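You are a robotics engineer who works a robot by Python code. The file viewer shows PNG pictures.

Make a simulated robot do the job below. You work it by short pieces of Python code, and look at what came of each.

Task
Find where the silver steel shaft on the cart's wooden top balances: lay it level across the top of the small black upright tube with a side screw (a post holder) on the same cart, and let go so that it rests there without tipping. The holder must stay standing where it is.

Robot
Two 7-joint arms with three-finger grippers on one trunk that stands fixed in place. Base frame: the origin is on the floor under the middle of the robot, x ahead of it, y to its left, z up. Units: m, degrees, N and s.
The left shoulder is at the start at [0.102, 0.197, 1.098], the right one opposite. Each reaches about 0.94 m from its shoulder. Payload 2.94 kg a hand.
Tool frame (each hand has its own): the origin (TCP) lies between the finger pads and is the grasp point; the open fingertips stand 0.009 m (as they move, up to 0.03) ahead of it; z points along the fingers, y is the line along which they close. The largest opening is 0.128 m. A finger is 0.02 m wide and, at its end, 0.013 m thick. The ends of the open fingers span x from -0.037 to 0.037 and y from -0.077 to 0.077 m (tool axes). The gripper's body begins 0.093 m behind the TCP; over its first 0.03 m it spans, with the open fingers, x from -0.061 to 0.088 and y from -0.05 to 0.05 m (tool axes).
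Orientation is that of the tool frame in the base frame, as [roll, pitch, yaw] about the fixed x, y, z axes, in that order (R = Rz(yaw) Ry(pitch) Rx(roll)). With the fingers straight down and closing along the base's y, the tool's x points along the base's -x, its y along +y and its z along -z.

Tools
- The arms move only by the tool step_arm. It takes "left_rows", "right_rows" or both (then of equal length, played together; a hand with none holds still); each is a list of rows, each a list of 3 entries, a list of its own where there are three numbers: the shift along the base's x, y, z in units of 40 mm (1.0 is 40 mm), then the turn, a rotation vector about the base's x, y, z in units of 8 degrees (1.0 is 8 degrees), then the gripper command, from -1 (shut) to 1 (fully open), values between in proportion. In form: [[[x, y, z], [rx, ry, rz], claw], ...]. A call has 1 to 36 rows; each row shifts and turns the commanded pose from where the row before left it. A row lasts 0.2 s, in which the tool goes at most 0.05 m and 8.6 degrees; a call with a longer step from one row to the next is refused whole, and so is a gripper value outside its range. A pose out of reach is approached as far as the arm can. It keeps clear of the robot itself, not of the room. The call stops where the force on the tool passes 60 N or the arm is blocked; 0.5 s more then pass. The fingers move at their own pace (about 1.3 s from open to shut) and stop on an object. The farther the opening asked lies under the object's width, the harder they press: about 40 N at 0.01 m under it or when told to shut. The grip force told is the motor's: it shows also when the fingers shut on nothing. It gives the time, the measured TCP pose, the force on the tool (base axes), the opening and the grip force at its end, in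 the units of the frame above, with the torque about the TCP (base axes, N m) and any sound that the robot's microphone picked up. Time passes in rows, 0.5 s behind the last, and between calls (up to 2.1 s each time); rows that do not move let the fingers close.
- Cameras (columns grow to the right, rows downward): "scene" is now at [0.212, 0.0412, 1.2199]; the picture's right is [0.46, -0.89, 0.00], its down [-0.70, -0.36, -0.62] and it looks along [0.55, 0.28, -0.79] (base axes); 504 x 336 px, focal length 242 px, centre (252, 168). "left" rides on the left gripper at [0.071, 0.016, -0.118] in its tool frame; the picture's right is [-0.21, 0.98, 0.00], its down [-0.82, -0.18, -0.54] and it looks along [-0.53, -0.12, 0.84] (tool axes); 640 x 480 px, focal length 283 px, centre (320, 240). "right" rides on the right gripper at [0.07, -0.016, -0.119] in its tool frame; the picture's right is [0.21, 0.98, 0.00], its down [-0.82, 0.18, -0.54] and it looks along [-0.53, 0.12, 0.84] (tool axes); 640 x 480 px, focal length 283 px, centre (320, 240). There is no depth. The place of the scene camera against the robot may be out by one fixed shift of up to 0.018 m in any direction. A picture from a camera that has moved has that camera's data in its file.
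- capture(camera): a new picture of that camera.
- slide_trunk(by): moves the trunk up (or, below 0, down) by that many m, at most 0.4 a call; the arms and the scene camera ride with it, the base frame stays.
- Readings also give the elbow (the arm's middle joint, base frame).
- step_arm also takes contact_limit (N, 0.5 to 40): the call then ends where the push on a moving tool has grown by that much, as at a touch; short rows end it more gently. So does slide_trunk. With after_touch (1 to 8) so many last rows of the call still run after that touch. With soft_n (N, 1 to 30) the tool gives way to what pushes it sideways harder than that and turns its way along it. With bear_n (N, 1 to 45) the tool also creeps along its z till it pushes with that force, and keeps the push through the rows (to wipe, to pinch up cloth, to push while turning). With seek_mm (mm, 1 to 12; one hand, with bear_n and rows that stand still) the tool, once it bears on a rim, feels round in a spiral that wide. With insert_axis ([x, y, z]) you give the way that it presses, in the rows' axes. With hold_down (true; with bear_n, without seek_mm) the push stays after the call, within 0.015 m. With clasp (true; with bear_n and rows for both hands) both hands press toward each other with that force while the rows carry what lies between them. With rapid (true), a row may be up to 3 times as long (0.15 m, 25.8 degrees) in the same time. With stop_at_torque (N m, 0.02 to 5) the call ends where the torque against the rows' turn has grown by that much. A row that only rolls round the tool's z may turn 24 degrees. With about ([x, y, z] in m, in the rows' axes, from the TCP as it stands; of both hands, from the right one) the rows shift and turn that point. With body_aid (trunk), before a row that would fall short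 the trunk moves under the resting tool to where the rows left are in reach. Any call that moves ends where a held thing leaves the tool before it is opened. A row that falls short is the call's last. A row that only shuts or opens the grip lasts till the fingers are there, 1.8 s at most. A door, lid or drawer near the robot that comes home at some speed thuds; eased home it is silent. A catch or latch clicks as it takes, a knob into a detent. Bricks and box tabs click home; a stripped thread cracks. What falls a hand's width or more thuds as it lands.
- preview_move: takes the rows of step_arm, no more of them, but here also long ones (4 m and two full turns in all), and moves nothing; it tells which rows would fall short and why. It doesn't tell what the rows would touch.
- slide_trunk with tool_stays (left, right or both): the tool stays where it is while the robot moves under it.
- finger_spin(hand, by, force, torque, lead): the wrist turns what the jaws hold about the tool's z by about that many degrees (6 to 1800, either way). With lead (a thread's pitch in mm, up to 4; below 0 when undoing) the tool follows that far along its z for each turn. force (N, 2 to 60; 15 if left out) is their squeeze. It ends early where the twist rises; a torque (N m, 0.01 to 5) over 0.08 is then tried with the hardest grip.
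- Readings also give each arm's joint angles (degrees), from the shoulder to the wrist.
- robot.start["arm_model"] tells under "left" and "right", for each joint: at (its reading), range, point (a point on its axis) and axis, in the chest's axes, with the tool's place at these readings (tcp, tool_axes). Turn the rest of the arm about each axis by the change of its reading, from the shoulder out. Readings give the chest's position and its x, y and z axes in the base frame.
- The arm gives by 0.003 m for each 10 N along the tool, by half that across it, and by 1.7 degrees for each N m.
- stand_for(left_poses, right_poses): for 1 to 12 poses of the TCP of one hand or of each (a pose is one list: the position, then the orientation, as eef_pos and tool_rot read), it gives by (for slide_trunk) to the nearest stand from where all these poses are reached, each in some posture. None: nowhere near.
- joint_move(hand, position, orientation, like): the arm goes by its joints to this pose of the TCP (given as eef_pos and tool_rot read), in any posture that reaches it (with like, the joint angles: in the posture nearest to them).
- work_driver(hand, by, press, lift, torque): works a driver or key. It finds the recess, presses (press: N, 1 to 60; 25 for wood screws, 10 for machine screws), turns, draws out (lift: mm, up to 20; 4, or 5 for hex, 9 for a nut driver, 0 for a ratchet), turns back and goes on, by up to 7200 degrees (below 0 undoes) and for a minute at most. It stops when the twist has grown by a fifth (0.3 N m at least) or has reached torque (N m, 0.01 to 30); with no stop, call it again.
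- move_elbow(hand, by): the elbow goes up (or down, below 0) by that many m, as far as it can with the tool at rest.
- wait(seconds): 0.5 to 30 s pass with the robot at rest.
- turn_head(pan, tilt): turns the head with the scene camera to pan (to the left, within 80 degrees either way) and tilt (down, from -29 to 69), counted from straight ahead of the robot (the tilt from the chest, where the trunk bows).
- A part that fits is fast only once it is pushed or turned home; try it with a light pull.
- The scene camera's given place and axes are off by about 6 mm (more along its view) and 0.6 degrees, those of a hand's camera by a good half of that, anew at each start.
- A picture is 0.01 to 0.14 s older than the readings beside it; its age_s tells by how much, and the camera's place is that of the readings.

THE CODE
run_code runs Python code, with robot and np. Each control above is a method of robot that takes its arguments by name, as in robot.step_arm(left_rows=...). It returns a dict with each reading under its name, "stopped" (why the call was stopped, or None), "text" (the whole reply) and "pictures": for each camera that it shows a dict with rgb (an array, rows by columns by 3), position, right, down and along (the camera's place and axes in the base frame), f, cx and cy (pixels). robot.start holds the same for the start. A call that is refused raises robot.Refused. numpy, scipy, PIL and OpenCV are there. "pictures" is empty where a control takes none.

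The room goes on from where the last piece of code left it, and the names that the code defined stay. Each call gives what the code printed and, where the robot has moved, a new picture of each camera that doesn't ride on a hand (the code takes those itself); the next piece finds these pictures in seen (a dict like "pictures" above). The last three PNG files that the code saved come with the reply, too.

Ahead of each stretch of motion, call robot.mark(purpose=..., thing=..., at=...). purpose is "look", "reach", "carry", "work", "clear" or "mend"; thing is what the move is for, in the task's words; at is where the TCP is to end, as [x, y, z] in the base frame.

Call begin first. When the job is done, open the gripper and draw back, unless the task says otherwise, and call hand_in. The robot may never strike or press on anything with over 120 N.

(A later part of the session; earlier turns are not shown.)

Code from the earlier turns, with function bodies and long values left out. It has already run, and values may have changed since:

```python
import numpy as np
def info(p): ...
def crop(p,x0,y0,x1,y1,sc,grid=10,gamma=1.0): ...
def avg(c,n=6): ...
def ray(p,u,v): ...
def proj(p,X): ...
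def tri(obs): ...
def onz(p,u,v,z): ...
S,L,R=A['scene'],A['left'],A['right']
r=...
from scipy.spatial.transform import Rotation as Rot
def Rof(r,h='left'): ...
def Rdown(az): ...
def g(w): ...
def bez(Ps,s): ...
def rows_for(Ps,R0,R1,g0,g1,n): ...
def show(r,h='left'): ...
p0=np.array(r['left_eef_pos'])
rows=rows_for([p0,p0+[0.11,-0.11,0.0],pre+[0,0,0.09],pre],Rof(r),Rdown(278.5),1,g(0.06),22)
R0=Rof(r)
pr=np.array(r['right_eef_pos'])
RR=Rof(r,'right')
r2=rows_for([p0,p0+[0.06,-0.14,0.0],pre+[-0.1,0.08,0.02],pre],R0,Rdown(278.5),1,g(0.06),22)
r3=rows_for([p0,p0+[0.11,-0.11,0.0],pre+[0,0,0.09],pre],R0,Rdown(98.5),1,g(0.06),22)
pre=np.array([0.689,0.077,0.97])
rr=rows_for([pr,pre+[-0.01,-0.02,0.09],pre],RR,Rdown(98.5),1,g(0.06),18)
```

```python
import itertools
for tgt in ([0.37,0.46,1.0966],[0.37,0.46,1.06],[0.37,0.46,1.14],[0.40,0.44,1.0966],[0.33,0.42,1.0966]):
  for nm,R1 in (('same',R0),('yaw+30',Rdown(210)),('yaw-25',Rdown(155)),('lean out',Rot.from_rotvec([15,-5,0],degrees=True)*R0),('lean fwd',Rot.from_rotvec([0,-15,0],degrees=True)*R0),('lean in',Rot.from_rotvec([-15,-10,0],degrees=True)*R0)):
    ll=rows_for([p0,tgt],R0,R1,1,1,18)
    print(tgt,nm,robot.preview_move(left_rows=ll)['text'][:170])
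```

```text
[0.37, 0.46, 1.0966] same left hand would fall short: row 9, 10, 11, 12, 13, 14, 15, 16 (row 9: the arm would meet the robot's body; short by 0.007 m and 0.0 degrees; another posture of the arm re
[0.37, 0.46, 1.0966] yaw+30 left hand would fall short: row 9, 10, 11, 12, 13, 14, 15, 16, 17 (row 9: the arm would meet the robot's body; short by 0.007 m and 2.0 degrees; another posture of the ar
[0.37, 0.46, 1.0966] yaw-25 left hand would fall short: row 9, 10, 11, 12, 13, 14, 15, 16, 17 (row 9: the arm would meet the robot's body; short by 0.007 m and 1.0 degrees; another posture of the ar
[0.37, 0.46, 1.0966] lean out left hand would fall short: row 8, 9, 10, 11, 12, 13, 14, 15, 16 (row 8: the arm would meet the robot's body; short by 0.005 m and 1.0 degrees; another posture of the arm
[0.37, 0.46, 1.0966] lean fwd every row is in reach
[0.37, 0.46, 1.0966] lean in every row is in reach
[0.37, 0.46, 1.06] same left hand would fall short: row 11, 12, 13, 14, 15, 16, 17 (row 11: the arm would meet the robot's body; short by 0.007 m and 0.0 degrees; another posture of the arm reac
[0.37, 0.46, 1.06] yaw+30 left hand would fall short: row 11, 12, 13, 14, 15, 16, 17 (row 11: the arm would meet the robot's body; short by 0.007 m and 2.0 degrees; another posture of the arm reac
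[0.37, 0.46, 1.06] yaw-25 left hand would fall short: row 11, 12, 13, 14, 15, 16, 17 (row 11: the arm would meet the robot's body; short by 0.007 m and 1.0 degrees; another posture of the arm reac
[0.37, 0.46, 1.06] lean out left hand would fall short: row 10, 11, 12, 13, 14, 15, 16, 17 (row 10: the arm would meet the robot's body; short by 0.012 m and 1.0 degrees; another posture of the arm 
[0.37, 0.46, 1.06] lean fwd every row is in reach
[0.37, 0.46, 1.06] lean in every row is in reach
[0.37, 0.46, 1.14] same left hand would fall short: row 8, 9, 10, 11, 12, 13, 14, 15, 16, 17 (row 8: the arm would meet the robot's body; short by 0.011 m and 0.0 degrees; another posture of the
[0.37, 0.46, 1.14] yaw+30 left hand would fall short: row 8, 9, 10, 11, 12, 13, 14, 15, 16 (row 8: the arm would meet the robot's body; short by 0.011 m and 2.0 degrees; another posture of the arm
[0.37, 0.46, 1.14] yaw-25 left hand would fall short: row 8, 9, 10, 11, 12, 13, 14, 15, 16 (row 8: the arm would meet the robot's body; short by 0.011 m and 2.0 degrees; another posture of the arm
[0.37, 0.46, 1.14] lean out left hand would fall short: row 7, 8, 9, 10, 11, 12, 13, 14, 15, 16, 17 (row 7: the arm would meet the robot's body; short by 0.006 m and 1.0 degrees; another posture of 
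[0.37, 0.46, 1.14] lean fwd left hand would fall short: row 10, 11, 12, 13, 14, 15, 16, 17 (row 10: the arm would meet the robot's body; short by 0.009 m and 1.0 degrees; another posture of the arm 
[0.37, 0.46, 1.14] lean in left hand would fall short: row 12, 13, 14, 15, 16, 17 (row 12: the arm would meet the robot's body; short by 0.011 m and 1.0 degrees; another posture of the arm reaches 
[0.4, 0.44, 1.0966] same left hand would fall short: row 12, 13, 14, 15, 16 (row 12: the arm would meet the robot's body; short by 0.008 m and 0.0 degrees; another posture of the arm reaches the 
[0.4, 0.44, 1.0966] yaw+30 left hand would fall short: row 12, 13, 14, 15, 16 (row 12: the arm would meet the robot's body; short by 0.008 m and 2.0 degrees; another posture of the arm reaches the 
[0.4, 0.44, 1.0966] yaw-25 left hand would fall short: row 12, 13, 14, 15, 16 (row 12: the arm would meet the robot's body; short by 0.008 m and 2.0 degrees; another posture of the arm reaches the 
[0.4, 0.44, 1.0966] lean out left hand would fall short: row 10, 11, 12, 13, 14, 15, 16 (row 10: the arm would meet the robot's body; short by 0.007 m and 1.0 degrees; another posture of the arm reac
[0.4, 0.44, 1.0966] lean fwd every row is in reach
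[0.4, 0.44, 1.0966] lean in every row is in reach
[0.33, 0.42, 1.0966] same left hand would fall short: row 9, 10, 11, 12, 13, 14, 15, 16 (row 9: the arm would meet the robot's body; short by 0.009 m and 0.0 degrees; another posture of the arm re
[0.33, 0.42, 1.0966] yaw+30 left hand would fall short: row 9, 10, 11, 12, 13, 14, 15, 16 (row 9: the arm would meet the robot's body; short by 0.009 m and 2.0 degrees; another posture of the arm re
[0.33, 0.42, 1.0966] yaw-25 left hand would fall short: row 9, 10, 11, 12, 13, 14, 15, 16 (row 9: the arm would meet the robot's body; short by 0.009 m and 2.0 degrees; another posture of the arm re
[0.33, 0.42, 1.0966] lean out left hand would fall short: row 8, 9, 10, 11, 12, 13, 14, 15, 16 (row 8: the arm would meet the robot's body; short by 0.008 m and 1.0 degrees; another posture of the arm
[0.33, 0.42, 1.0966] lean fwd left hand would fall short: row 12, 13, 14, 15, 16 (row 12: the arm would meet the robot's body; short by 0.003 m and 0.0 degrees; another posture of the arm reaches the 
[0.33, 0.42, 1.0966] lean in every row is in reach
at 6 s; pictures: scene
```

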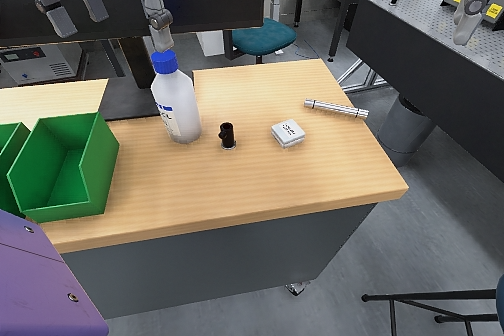

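```python
def cam_at(p,pos0,R0_,pos1,R1_):
    D=R1_*R0_.inv();q=dict(p)
    q['position']=np.array(pos1)+D.apply(np.array(p['position'])-pos0)
    for k in('right','down','along'):q[k]=D.apply(np.array(p[k]))
    return q
R1=Rot.from_rotvec([0,-15,0],degrees=True)*R0;lt=[0.37,0.46,1.09]
q=cam_at(L,p0,R0,lt,R1);print(proj(q,[[0.492,0.24,0.92],[0.42,0.24,0.93],[0.56,0.24,0.93],[0.485,0.342,1.03]]))
ll=rows_for([p0,lt],R0,R1,1,1,18)
t=robot.preview_move(right_rows=rr,left_rows=ll)['text'];print(t)
if 'every row' in t:
    robot.mark(purpose='reach',thing='silver steel shaft',at=pre.tolist())
    r=robot.step_arm(right_rows=rr,left_rows=ll);show(r,'right');show(r)
    R2=avg('right');L2=avg('left');S2=avg('scene');r_pre=r
    crop(R2,0,0,640,480,2,grid=40).save('a.png');crop(L2,0,0,640,480,2,grid=40).save('b.png')
```

```text
[[167.38240843 232.9385079 ]
 [124.9948538  195.29382013]
 [193.37205634 269.29955881]
 [223.52070295 289.60879158]]
every row is in reach
9.9 None {'eef_pos': [0.6896, 0.0787, 0.97], 'tool_rot': [179.8, 0.0, 98.3], 'ft_force': [0.2, -0.1, 0.4], 'torque': [-0.01, 0.03, 0.0], 'grip_width': 0.0607, 'grasp_force': 0.1, 'joint angles': [126.8, 32.1, -69.3, 61.3, -89.1, 98.9, -41.1], 'elbow': [0.4846, -0.1839, 1.1568], "joints allow a turn about the tool's z of": [210.0, -130.0]}
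9.9 None {'eef_pos': [0.3693, 0.4597, 1.0905], 'tool_rot': [179.9, 15.0, 179.9], 'ft_force': [-0.3, -0.3, -0.1], 'torque': [0.01, 0.0, 0.01], 'grip_width': 0.1278, 'grasp_force': 0.2, 'joint angles': [-6.0, 84.0, 83.2, 119.5, -76.9, 115.8, -154.2], 'elbow': [0.0761, 0.5635, 1.1018], "joints allow a turn about the tool's z of": [10.0, -10.0]}
at 10 s; pictures: scene, a.png, b.png
```

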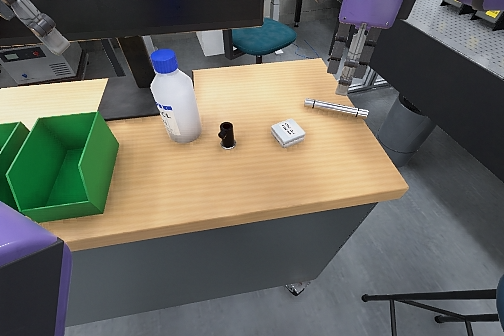

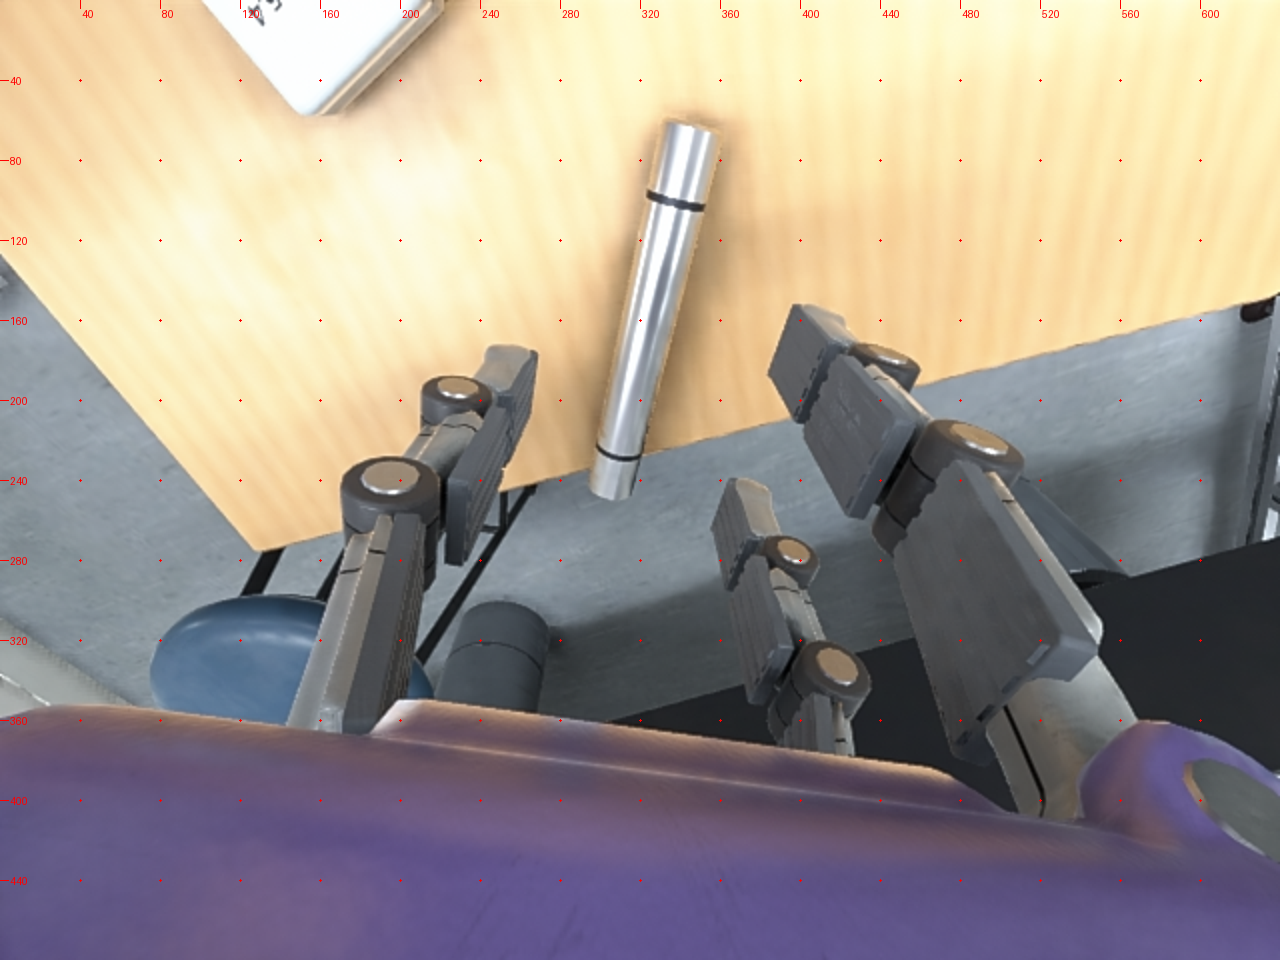

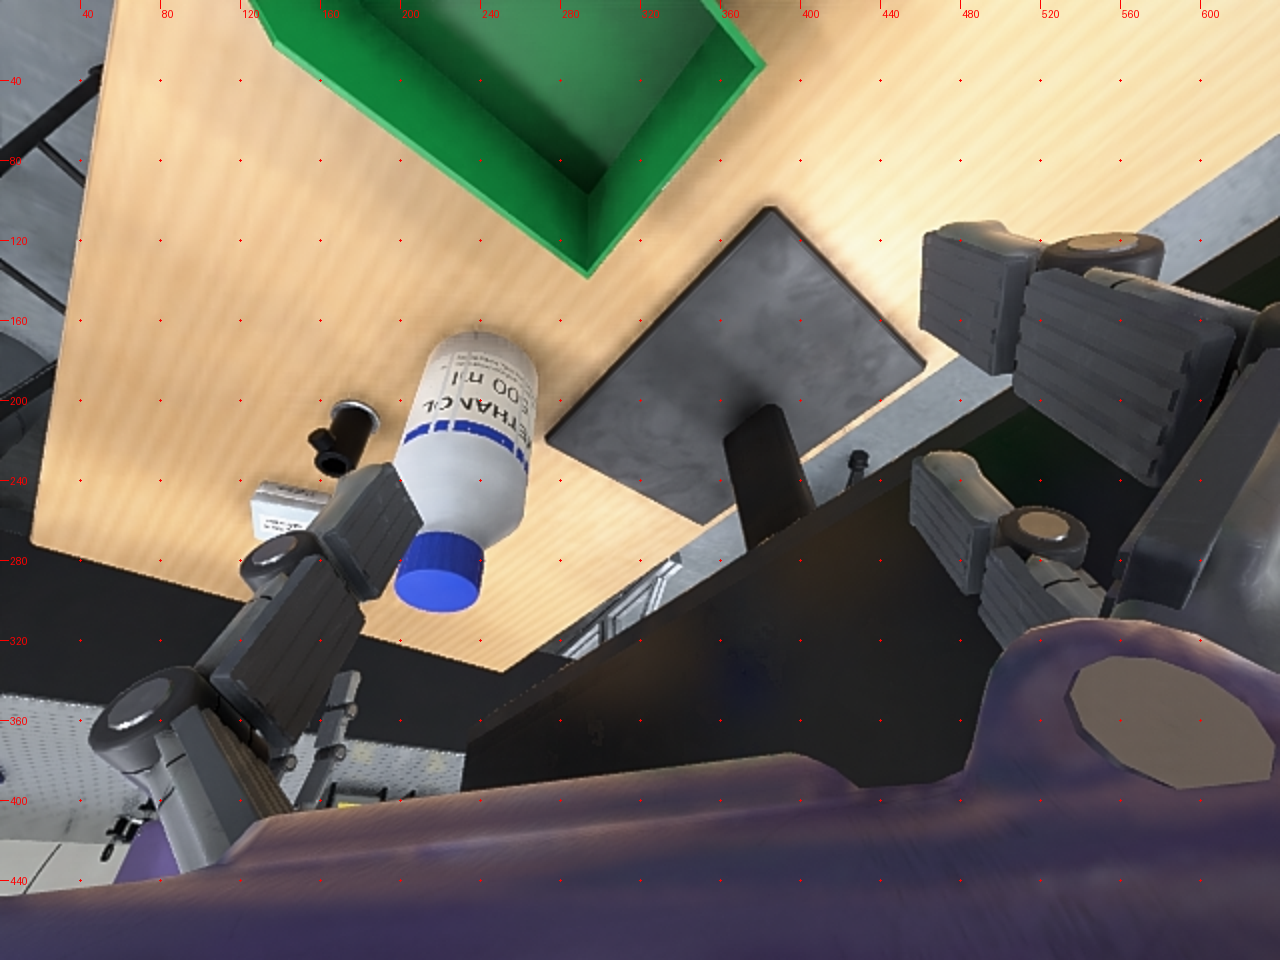

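```python
def weigh(n,h='right'):
    T=[];F=[]
    for i in range(n):
        q=robot.wait(seconds=0.5);T.append(q[h+'_torque']);F.append(q.get(h+'_mean force',q[h+'_ft_force']))
    T=np.array(T);F=np.array(F)
    print('F',F.mean(0).round(3),(F.std(0)/n**.5).round(3),'T',T.mean(0).round(4),(T.std(0)/n**.5).round(4))
    return F,T,q
F0,T0,r=weigh(24);show(r,'right')
R2=avg('right');r_pre=r
def totool(r,X,h='right'): return Rof(r,h).inv().apply(np.array(X)-np.array(r[h+'_eef_pos']))
def tray(p,r,u,v,h='right'):
    o,d=ray(p,u,v);return totool(r,o,h),Rof(r,h).inv().apply(d)
for uv,y in (((268.5,175.5),-1),((397,152),1),((384,186),1),((364,240),1),((355,262),1)):
    o,d=tray(R2,r,*uv);print([np.round(o+d*(z-o[2])/d[2],4).tolist() for z in (0.02,0.025,0.03)])
crop(R2,240,45,420,275,6).save('a.png')
crop(L2,110,180,220,280,9,gamma=0.6).save('b.png')
crop(S2,290,20,390,130,9).save('c.png')
```

```text
F [-0.065 -0.052  0.057] [0.042 0.045 0.051] T [0.0008 0.0129 0.0062] [0.0043 0.0048 0.0037]
22.1 None {'eef_pos': [0.6895, 0.0788, 0.9701], 'tool_rot': [179.9, -0.1, 98.7], 'ft_force': [-0.3, 0.0, 0.0], 'mean force': [0.12, -0.07, 0.05], 'torque': [-0.02, 0.05, 0.0], 'grip_width': 0.0607, 'grasp_force': 0.1, 'joint angles': [126.8, 32.1, -69.2, 61.3, -89.1, 98.9, -41.2], 'elbow': [0.4846, -0.1839, 1.1568]}
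[[0.015, -0.0307, 0.02], [0.013, -0.0313, 0.025], [0.011, -0.0318, 0.03]]
[[0.04, 0.0288, 0.02], [0.0389, 0.0304, 0.025], [0.0378, 0.032, 0.03]]
[[0.022, 0.0284, 0.02], [0.0203, 0.03, 0.025], [0.0186, 0.0316, 0.03]]
[[-0.0121, 0.0281, 0.02], [-0.0151, 0.0297, 0.025], [-0.0181, 0.0313, 0.03]]
[[-0.0287, 0.0274, 0.02], [-0.0323, 0.029, 0.025], [-0.0359, 0.0306, 0.03]]
at 22 s; pictures: scene, a.png, b.png, c.png
```

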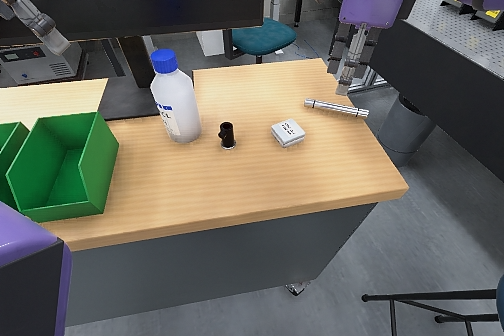

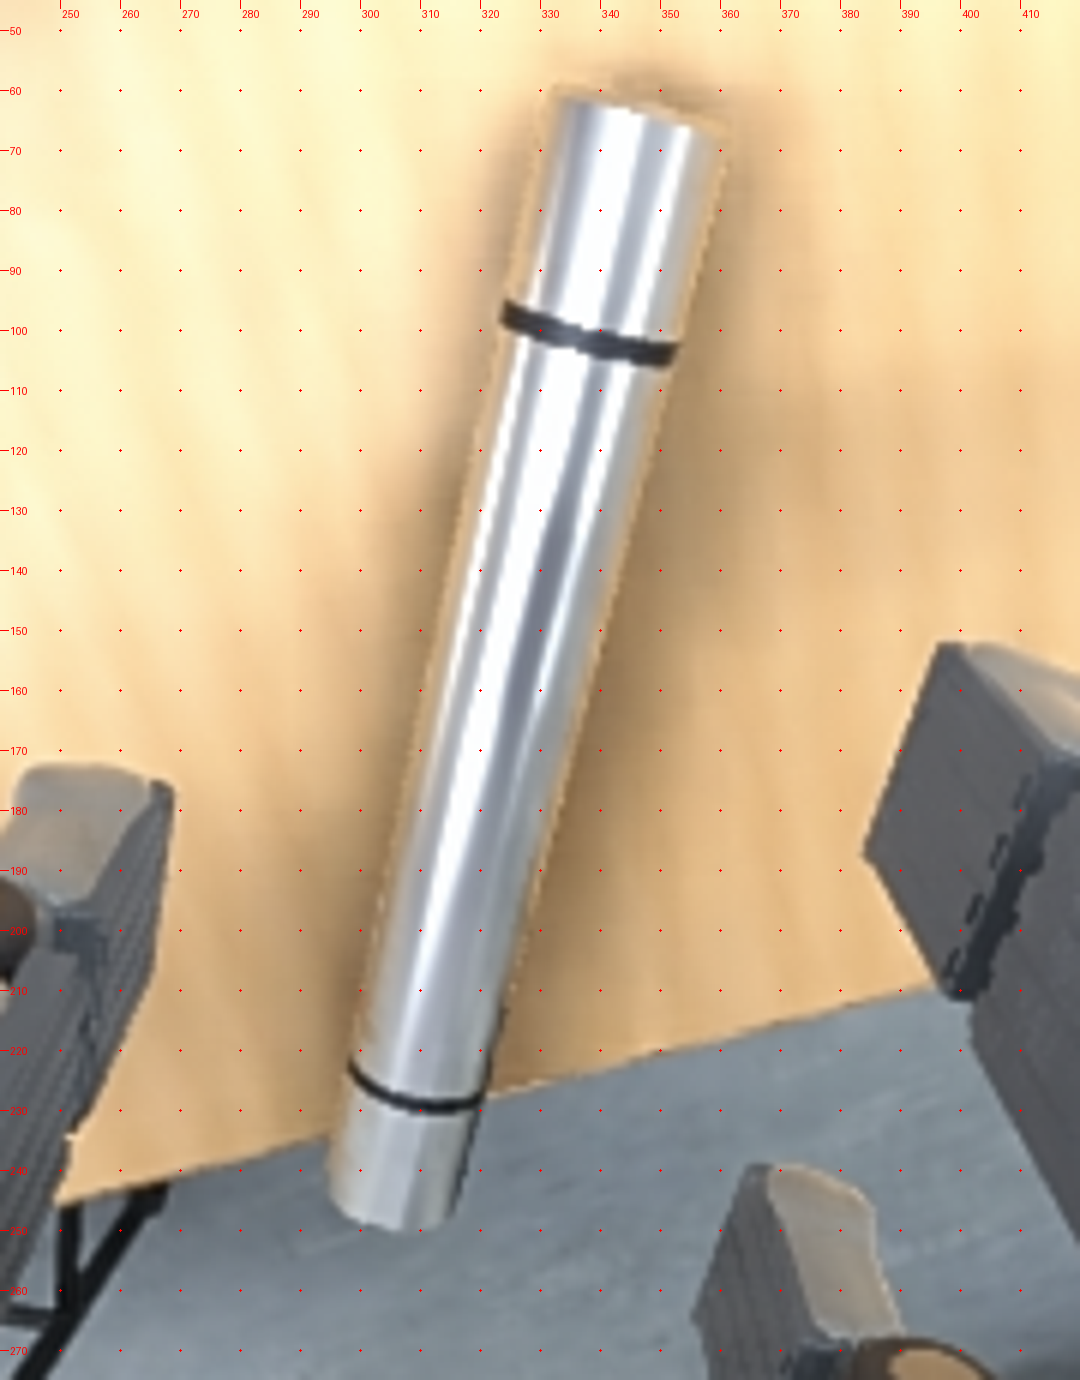

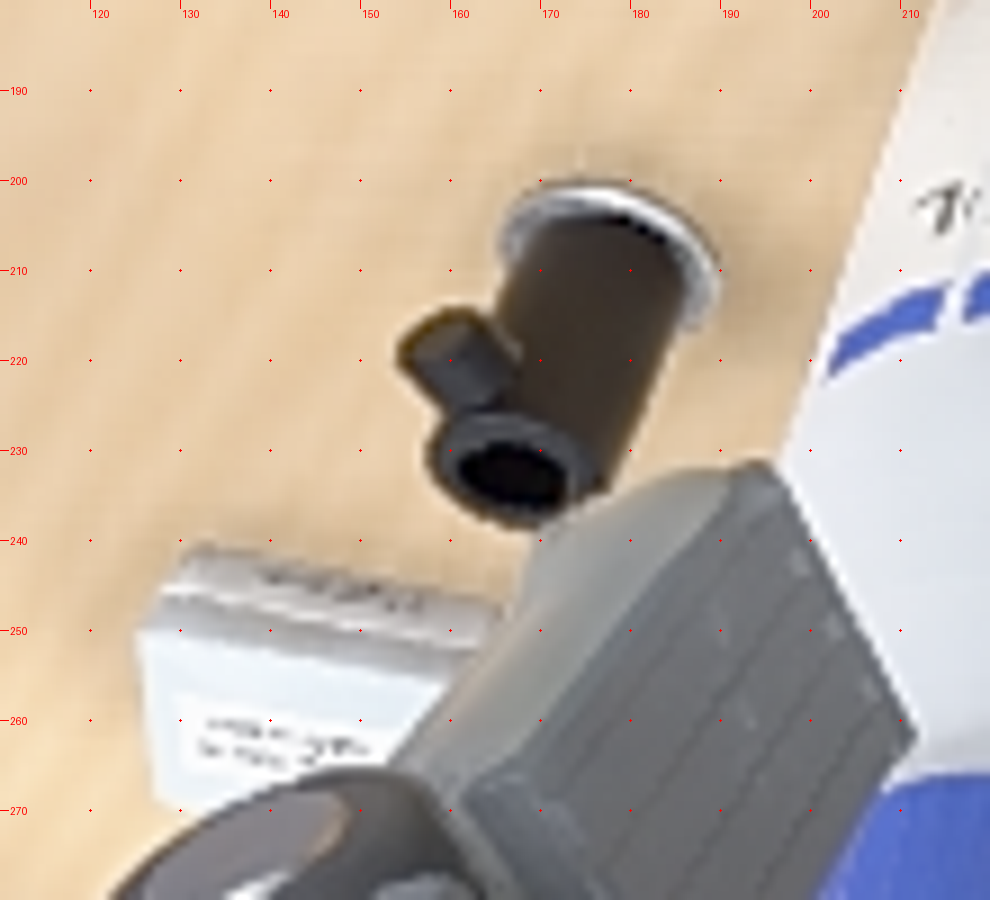

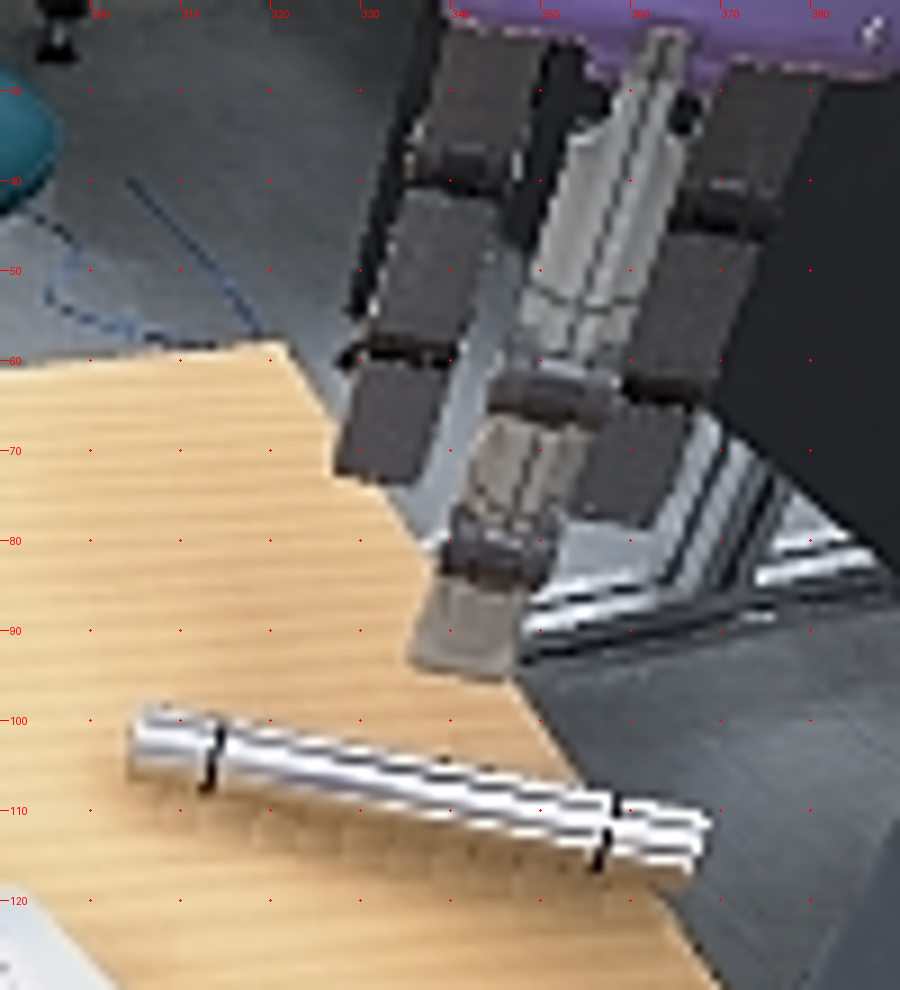

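```python
from scipy.optimize import least_squares
views={'S':(S,'s'),'L':(L,'l'),'R':(R,'r'),'L2':(L2,'l'),'R2':(R2,'r')}
obs={'htop':[('S',226.3,126.5),('L',251.2,217),('L2',166.8,232.5)],
'hbase':[('S',228.5,144),('L',258.7,200.5),('R',604.5,128),('L2',177.6,209.3)],
'cn':[('S',408.8,187.3),('L',66,274),('R',325,109),('L2',15,271),('R2',128,276)],
'cf':[('S',321.5,58),('L',296,382.5),('R',418,338),('L2',251,336)],
'gA':[('S',313.6,104.4),('L',229,317.5),('R',450.3,242),('R2',338.1,100.3)],
'gB':[('S',357.3,112.7),('L',180.7,331.5),('R',386.8,238.2),('R2',309.35,225.1)],
'cap':[('S',163,55.5),('L',339,253),('L2',218.5,292.5)]}
def adj(p,x):
    M=np.array([p['right'],p['down'],p['along']]).T
    q=dict(p);q['position']=np.array(p['position'])+M@x[:3];M2=M@Rot.from_rotvec(x[3:]).as_matrix()
    q['right'],q['down'],q['along']=M2.T;return q
def ba(views,obs):
    names=list(obs);X0=[tri([(views[v][0],a,b) for v,a,b in obs[k]])[0] for k in names]
    ci={'s':0,'l':1,'r':2};sig=np.array([[.008]*3+[.008]*3,[.0025]*3+[.005]*3,[.0025]*3+[.005]*3])
    def res(x):
        C=x[:18].reshape(3,6);X=dict(zip(names,x[18:].reshape(-1,3)));o=[]
        for k in names:
            for v,a,b in obs[k]: o+=list((proj(adj(views[v][0],C[ci[views[v][1]]]),X[k])-[a,b])/0.6)
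        o+=[(X['cn'][2]-X['cf'][2])/.0005,(X['gA'][2]-X['gB'][2])/.0003,(X['gA'][2]-0.01-X['cn'][2])/.001]
        return np.r_[o,(C/sig).ravel()]
    f=least_squares(res,np.r_[np.zeros(18),np.ravel(X0)],loss='soft_l1',x_scale=0.005)
    sd=np.sqrt(np.diag(np.linalg.inv(f.jac.T@f.jac)))[18:].reshape(-1,3)
    X=dict(zip(names,f.x[18:].reshape(-1,3)))
    for k,s_ in zip(names,sd):print(k,X[k].round(4),s_.round(4))
    print(f.x[:18].reshape(3,6).round(4),'maxres',np.abs(f.fun).max())
    return X,f.x[:18].reshape(3,6)
X,C=ba(views,obs)
for k in('gA','gB'):
    Y,e=tri([(views[v][0],a,b) for v,a,b in obs[k] if v[0]=='R']);print(k,Y.round(4),e,totool(r,Y).round(4),totool(r,X[k]).round(4))
Rc=adj(R2,C[2]);zc=X['gA'][2]
print('dia',np.linalg.norm(onz(Rc,323.5,96.8,zc)-onz(Rc,352.7,103.8,zc)),np.linalg.norm(onz(Rc,298,222.5,zc)-onz(Rc,320.7,227.7,zc)))
print('ends',totool(r,onz(Rc,346.5,62.5,zc+0.009)),totool(r,onz(Rc,305,249.7,zc+0.01)))
d=X['gA']-X['gB'];print(np.degrees(np.arctan2(d[1],d[0])),np.linalg.norm(d))
```

```text
htop [0.4917 0.2402 0.916 ] [0.002  0.0018 0.0027]
hbase [0.4926 0.2401 0.8684] [0.0018 0.0018 0.0028]
cn [ 0.5498 -0.1012  0.8663] [0.0013 0.0016 0.003 ]
cf [0.9192 0.1769 0.8662] [0.0022 0.0018 0.003 ]
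gA [0.6836 0.1237 0.88  ] [0.0011 0.0013 0.0028]
gB [0.6983 0.0279 0.8801] [0.0009 0.0011 0.0028]
cap [0.4816 0.3416 1.0333] [0.0022 0.0019 0.0026]
[[ 0.0003 -0.0015 -0.01   -0.0014 -0.0007 -0.0031]
 [ 0.0004 -0.0013  0.0023 -0.0006 -0.0014 -0.0034]
 [ 0.0002  0.0016  0.0042 -0.0014 -0.0032 -0.0056]] maxres 3.893354130207693
gA [0.683  0.1275 0.8793] [[-0.2, 0.2], [-0.4, -0.5]] [0.0489 0.0008 0.0909] [0.0452 0.0008 0.0901]
gB [0.6976 0.0302 0.8789] [[-0.2, 0.2], [-0.3, -0.3]] [-0.0494  0.0005  0.0911] [-0.0518  0.0008  0.0899]
dia 0.01975001587381408 0.019564847091893434
ends [ 0.06657988 -0.00011804  0.08118117] [-0.07007914  0.00101682  0.07994463]
98.71632066222934 0.09695275818901107
at 22 s; pictures: none, as the robot has not moved
```

```python
G=np.array([0.6905,0.0772,0.9025])
robot.mark(purpose='reach',thing='silver steel shaft',at=G.tolist())
r=robot.step_arm(right_rows=rows_for([r['right_eef_pos'],G],Rof(r,'right'),Rdown(98.7),g(0.06),g(0.04),6),contact_limit=6);show(r,'right')
R3=avg('right');r3=r
crop(R3,0,0,640,480,2,grid=20).save('a.png')
crop(avg('scene'),290,50,390,140,9).save('c.png')
```

```text
25.6 None {'eef_pos': [0.6898, 0.075, 0.9035], 'tool_rot': [179.9, 0.2, 98.6], 'ft_force': [0.0, 0.1, -0.2], 'torque': [-0.03, 0.0, -0.02], 'grip_width': 0.0388, 'grasp_force': 0.1, 'joint angles': [121.5, 32.0, -71.2, 63.6, -91.9, 93.8, -40.5], 'elbow': [0.4804, -0.1922, 1.1198], "joints allow a turn about the tool's z of": [210.0, -130.0]}
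at 26 s; pictures: scene, a.png, c.png
```

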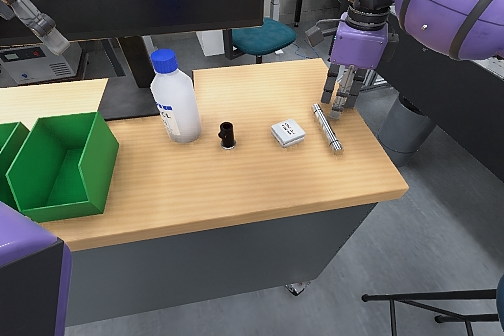

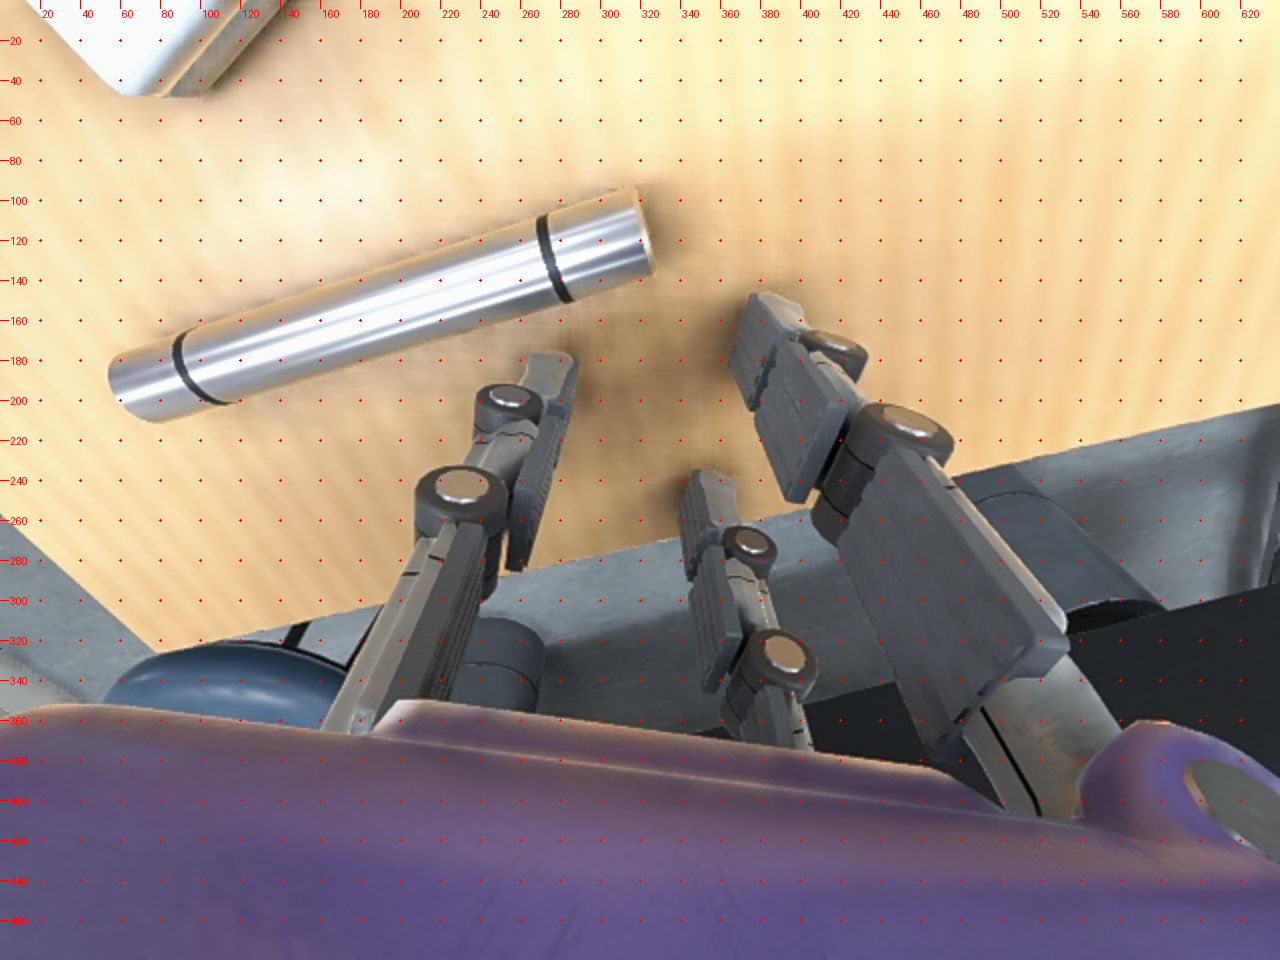

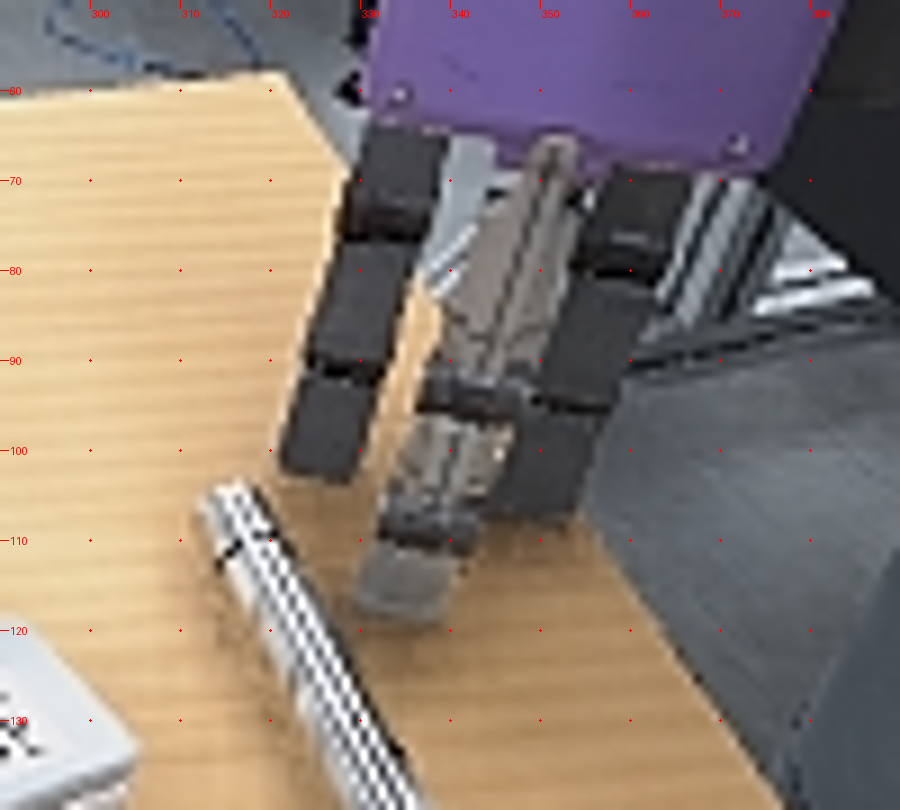

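```python
r=robot.wait(seconds=1.0);show(r,'right')
R3b=avg('right');r3=r;S3=avg('scene');L3=avg('left')
print(np.abs(R3b['rgb']-R3['rgb'])[80:220,40:340].mean())
crop(R3b,20,30,340,230,5).save('a.png')
crop(S3,260,90,370,170,10).save('c.png')
crop(L3,70,220,200,320,8).save('b.png')
```

```text
26.6 None {'eef_pos': [0.6897, 0.0749, 0.9036], 'tool_rot': [180.0, 0.2, 98.6], 'ft_force': [-0.9, 1.1, 0.3], 'mean force': [-0.01, -0.13, 0.11], 'torque': [0.0, 0.01, 0.03], 'grip_width': 0.0388, 'grasp_force': 0.0, 'joint angles': [121.5, 32.0, -71.2, 63.6, -91.8, 93.8, -40.6], 'elbow': [0.4804, -0.1922, 1.1198]}
1.300166666666667
at 27 s; pictures: scene, a.png, c.png, b.png
```

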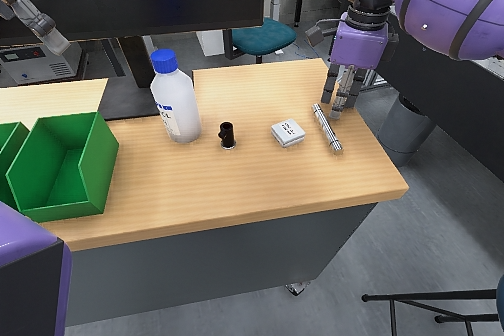

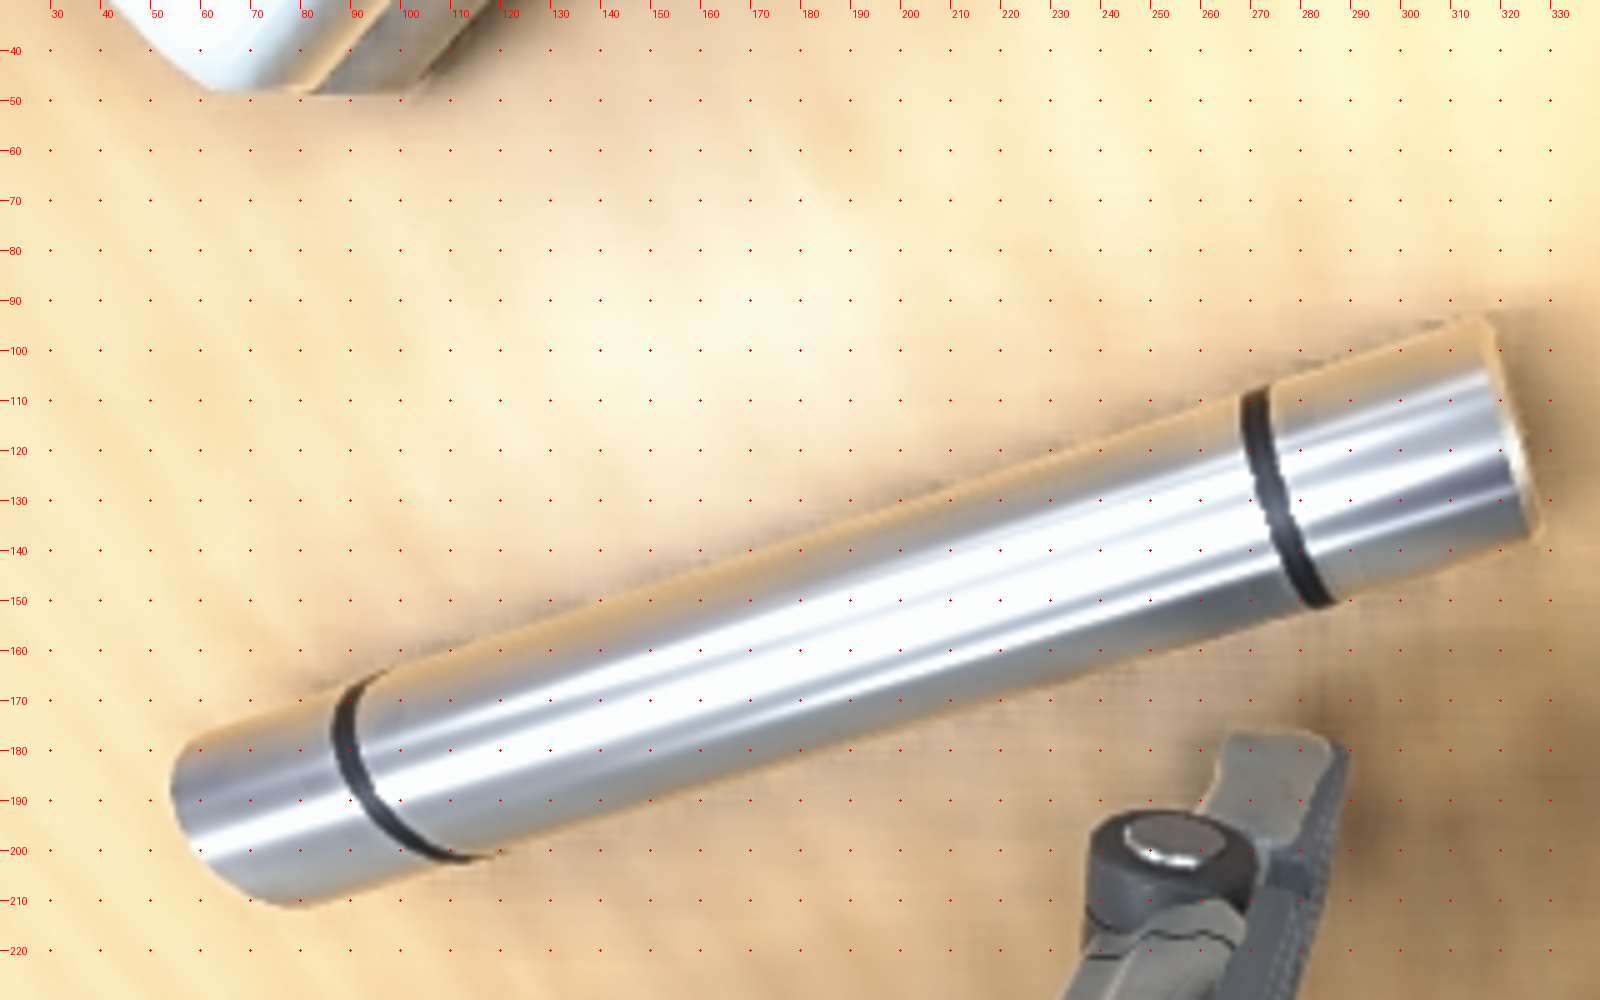

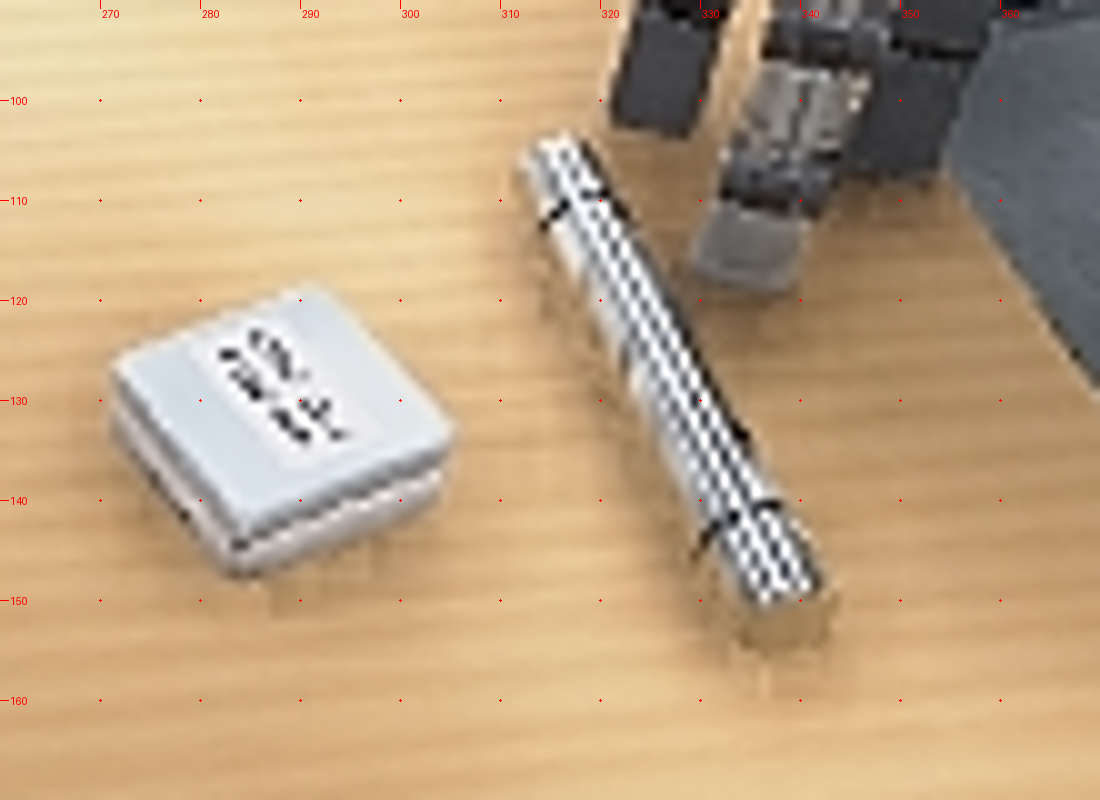

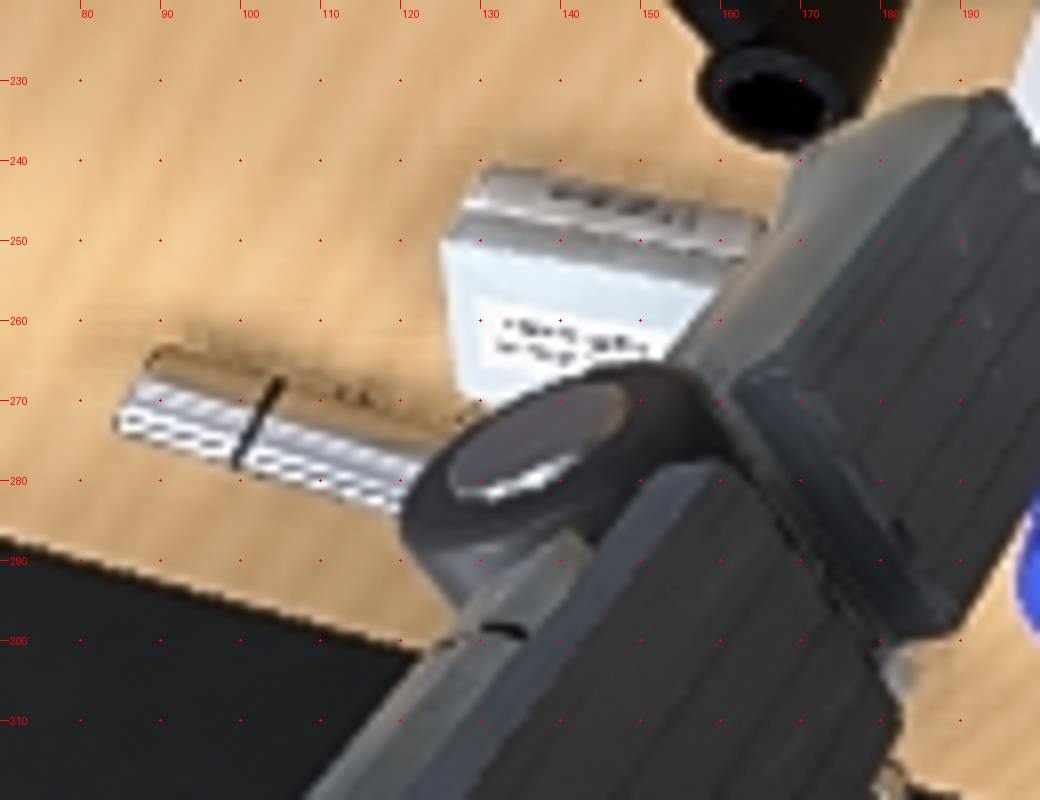

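```python
def circ(c,a,rad,n=720):
    a=np.array(a)/np.linalg.norm(a);u=np.cross(a,[0.3,0.2,1]);u/=np.linalg.norm(u);v=np.cross(a,u);t=np.linspace(0,2*np.pi,n+1)[:,None]
    return c+rad*(np.cos(t)*u+np.sin(t)*v)
def cdist(p,Cc,uvs):
    Q=proj(p,Cc);o=[]
    for uv in uvs:
        i=np.argmin(np.linalg.norm(Q[:-1]-uv,axis=1));t=Q[i+1]-Q[i];t/=np.linalg.norm(t);d=np.array(uv)-Q[i];o.append(t[0]*d[1]-t[1]*d[0])
    return o
def sdist(p,c,a,rad,uvs):
    o_=[]
    for uv in uvs:
        o,d=ray(p,*uv);n=np.cross(d,a);n/=np.linalg.norm(n);o_.append((abs((c-o)@n)-rad)/np.linalg.norm(c-o)*p['f'])
    return o_
def hit(p,c,a,rad,uv):
    o,d=ray(p,*uv);w=o-c;wp=w-a*(w@a);dp=d-a*(d@a);A_=dp@dp;B=wp@dp;D=B*B-A_*(wp@wp-rad*rad)
    t=(-B-np.sqrt(max(D,0)))/A_;return (w+t*d)@a
sil=[(97,164.2),(271,107.5),(314,93.5),(120,201),(284.5,151.2),(326,138),(85,211)]
for cam in (R3b,adj(R3b,C[2])):
  for rad in (0.0098,0.010):
    def res(x):
        a=np.array([np.cos(x[2]),np.sin(x[2]),0]);return sdist(cam,np.array([0.63,x[0],x[1]]),a,rad,sil)
    f=least_squares(res,[0.08,0.879,0.7]);x=f.x;a=np.array([np.cos(x[2]),np.sin(x[2]),0]);c=np.array([0.63,x[0],x[1]])
    s_=[np.mean([hit(cam,c,a,rad,uv) for uv in U]) for U in ([(54,187),(56,195),(62,204)],[(88.5,176),(90,184),(95,192),(102,198)],[(272.3,121),(275,132),(279,143)],[(320,105),(324,118)])]
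    print(rad,(c+a*(s_[1]+s_[2])/2).round(4),np.degrees(x[2]).round(2),np.diff(s_).round(4),np.round(f.fun,1))
print('box corner',onz(R3b,101,49,0.869),onz(adj(S,C[0]),305.5,133,0.887),onz(adj(S,C[0]),284,143.5,0.887),onz(adj(S,C[0]),291.5,118.5,0.887))
```

```text
0.0098 [0.617  0.08   0.8828] 37.35 [0.0204 0.0945 0.0218] [ 0.3 -0.1 -0.2  0.4  0.1 -0.4 -0.1]
0.01 [0.6161 0.0787 0.88  ] 37.35 [0.0208 0.0965 0.0223] [ 0.3 -0.1 -0.2  0.4  0.1 -0.4 -0.1]
0.0098 [0.6179 0.076  0.8805] 37.58 [0.0206 0.0949 0.0218] [ 0.4 -0.1 -0.2  0.4  0.1 -0.4 -0.1]
0.01 [0.617  0.0747 0.8777] 37.58 [0.021  0.0969 0.0223] [ 0.4 -0.1 -0.2  0.4  0.1 -0.5 -0.1]
box corner [0.57006107 0.10971164 0.869     ] [0.5753722  0.10667835 0.887     ] [0.52816741 0.13392405 0.887     ] [0.60377096 0.14827392 0.887     ]
at 27 s; pictures: none, as the robot has not moved
```

```python
p=np.array(r['right_eef_pos']);G=np.array([0.6163,0.078,0.903]);H=G+[0,0,0.032]
rows=rows_for([p,p+[0,0,0.06],H+[0,0,0.04],H],Rof(r,'right'),Rdown(37.4),g(0.04),g(0.046),12)
w=np.clip((np.arange(13)-1.5)/10.5,0,1);w=w*w*(3-2*w);rv=(Rdown(37.4)*Rof(r,'right').inv()).as_rotvec(degrees=True)
w=0.85*w+0.15*np.clip((np.arange(13)-1.5)/10.5,0,1)
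for i in range(12): rows[i][1]=(rv*(w[i+1]-w[i])/8).tolist()
t=robot.preview_move(right_rows=rows)['text'];print(t)
if 'every row' in t:
    robot.mark(purpose='mend',thing='silver steel shaft (it moved before the grasp)',at=G.tolist())
    r=robot.step_arm(right_rows=rows);show(r,'right')
    R4=avg('right');r4=r
    crop(R4,140,30,500,320,4,grid=10).save('a.png')
```

```text
every row is in reach
27.6 stopped in row 4 (right hand): the arm was blocked (arm near the robot's body); the commanded pose is now the measured one {'eef_pos': [0.6884, 0.0757, 0.9145], 'tool_rot': [179.9, 0.1, 97.7], 'ft_force': [0.4, 0.4, -0.4], 'torque': [0.01, -0.01, 0.03], 'grip_width': 0.0415, 'grasp_force': 0.1, 'joint angles': [122.2, 32.2, -70.8, 63.7, -91.4, 94.7, -39.6], 'elbow': [0.4837, -0.1929, 1.1261], "joints allow a turn about the tool's z of": [210.0, -130.0]}
at 28 s; pictures: scene, a.png
```

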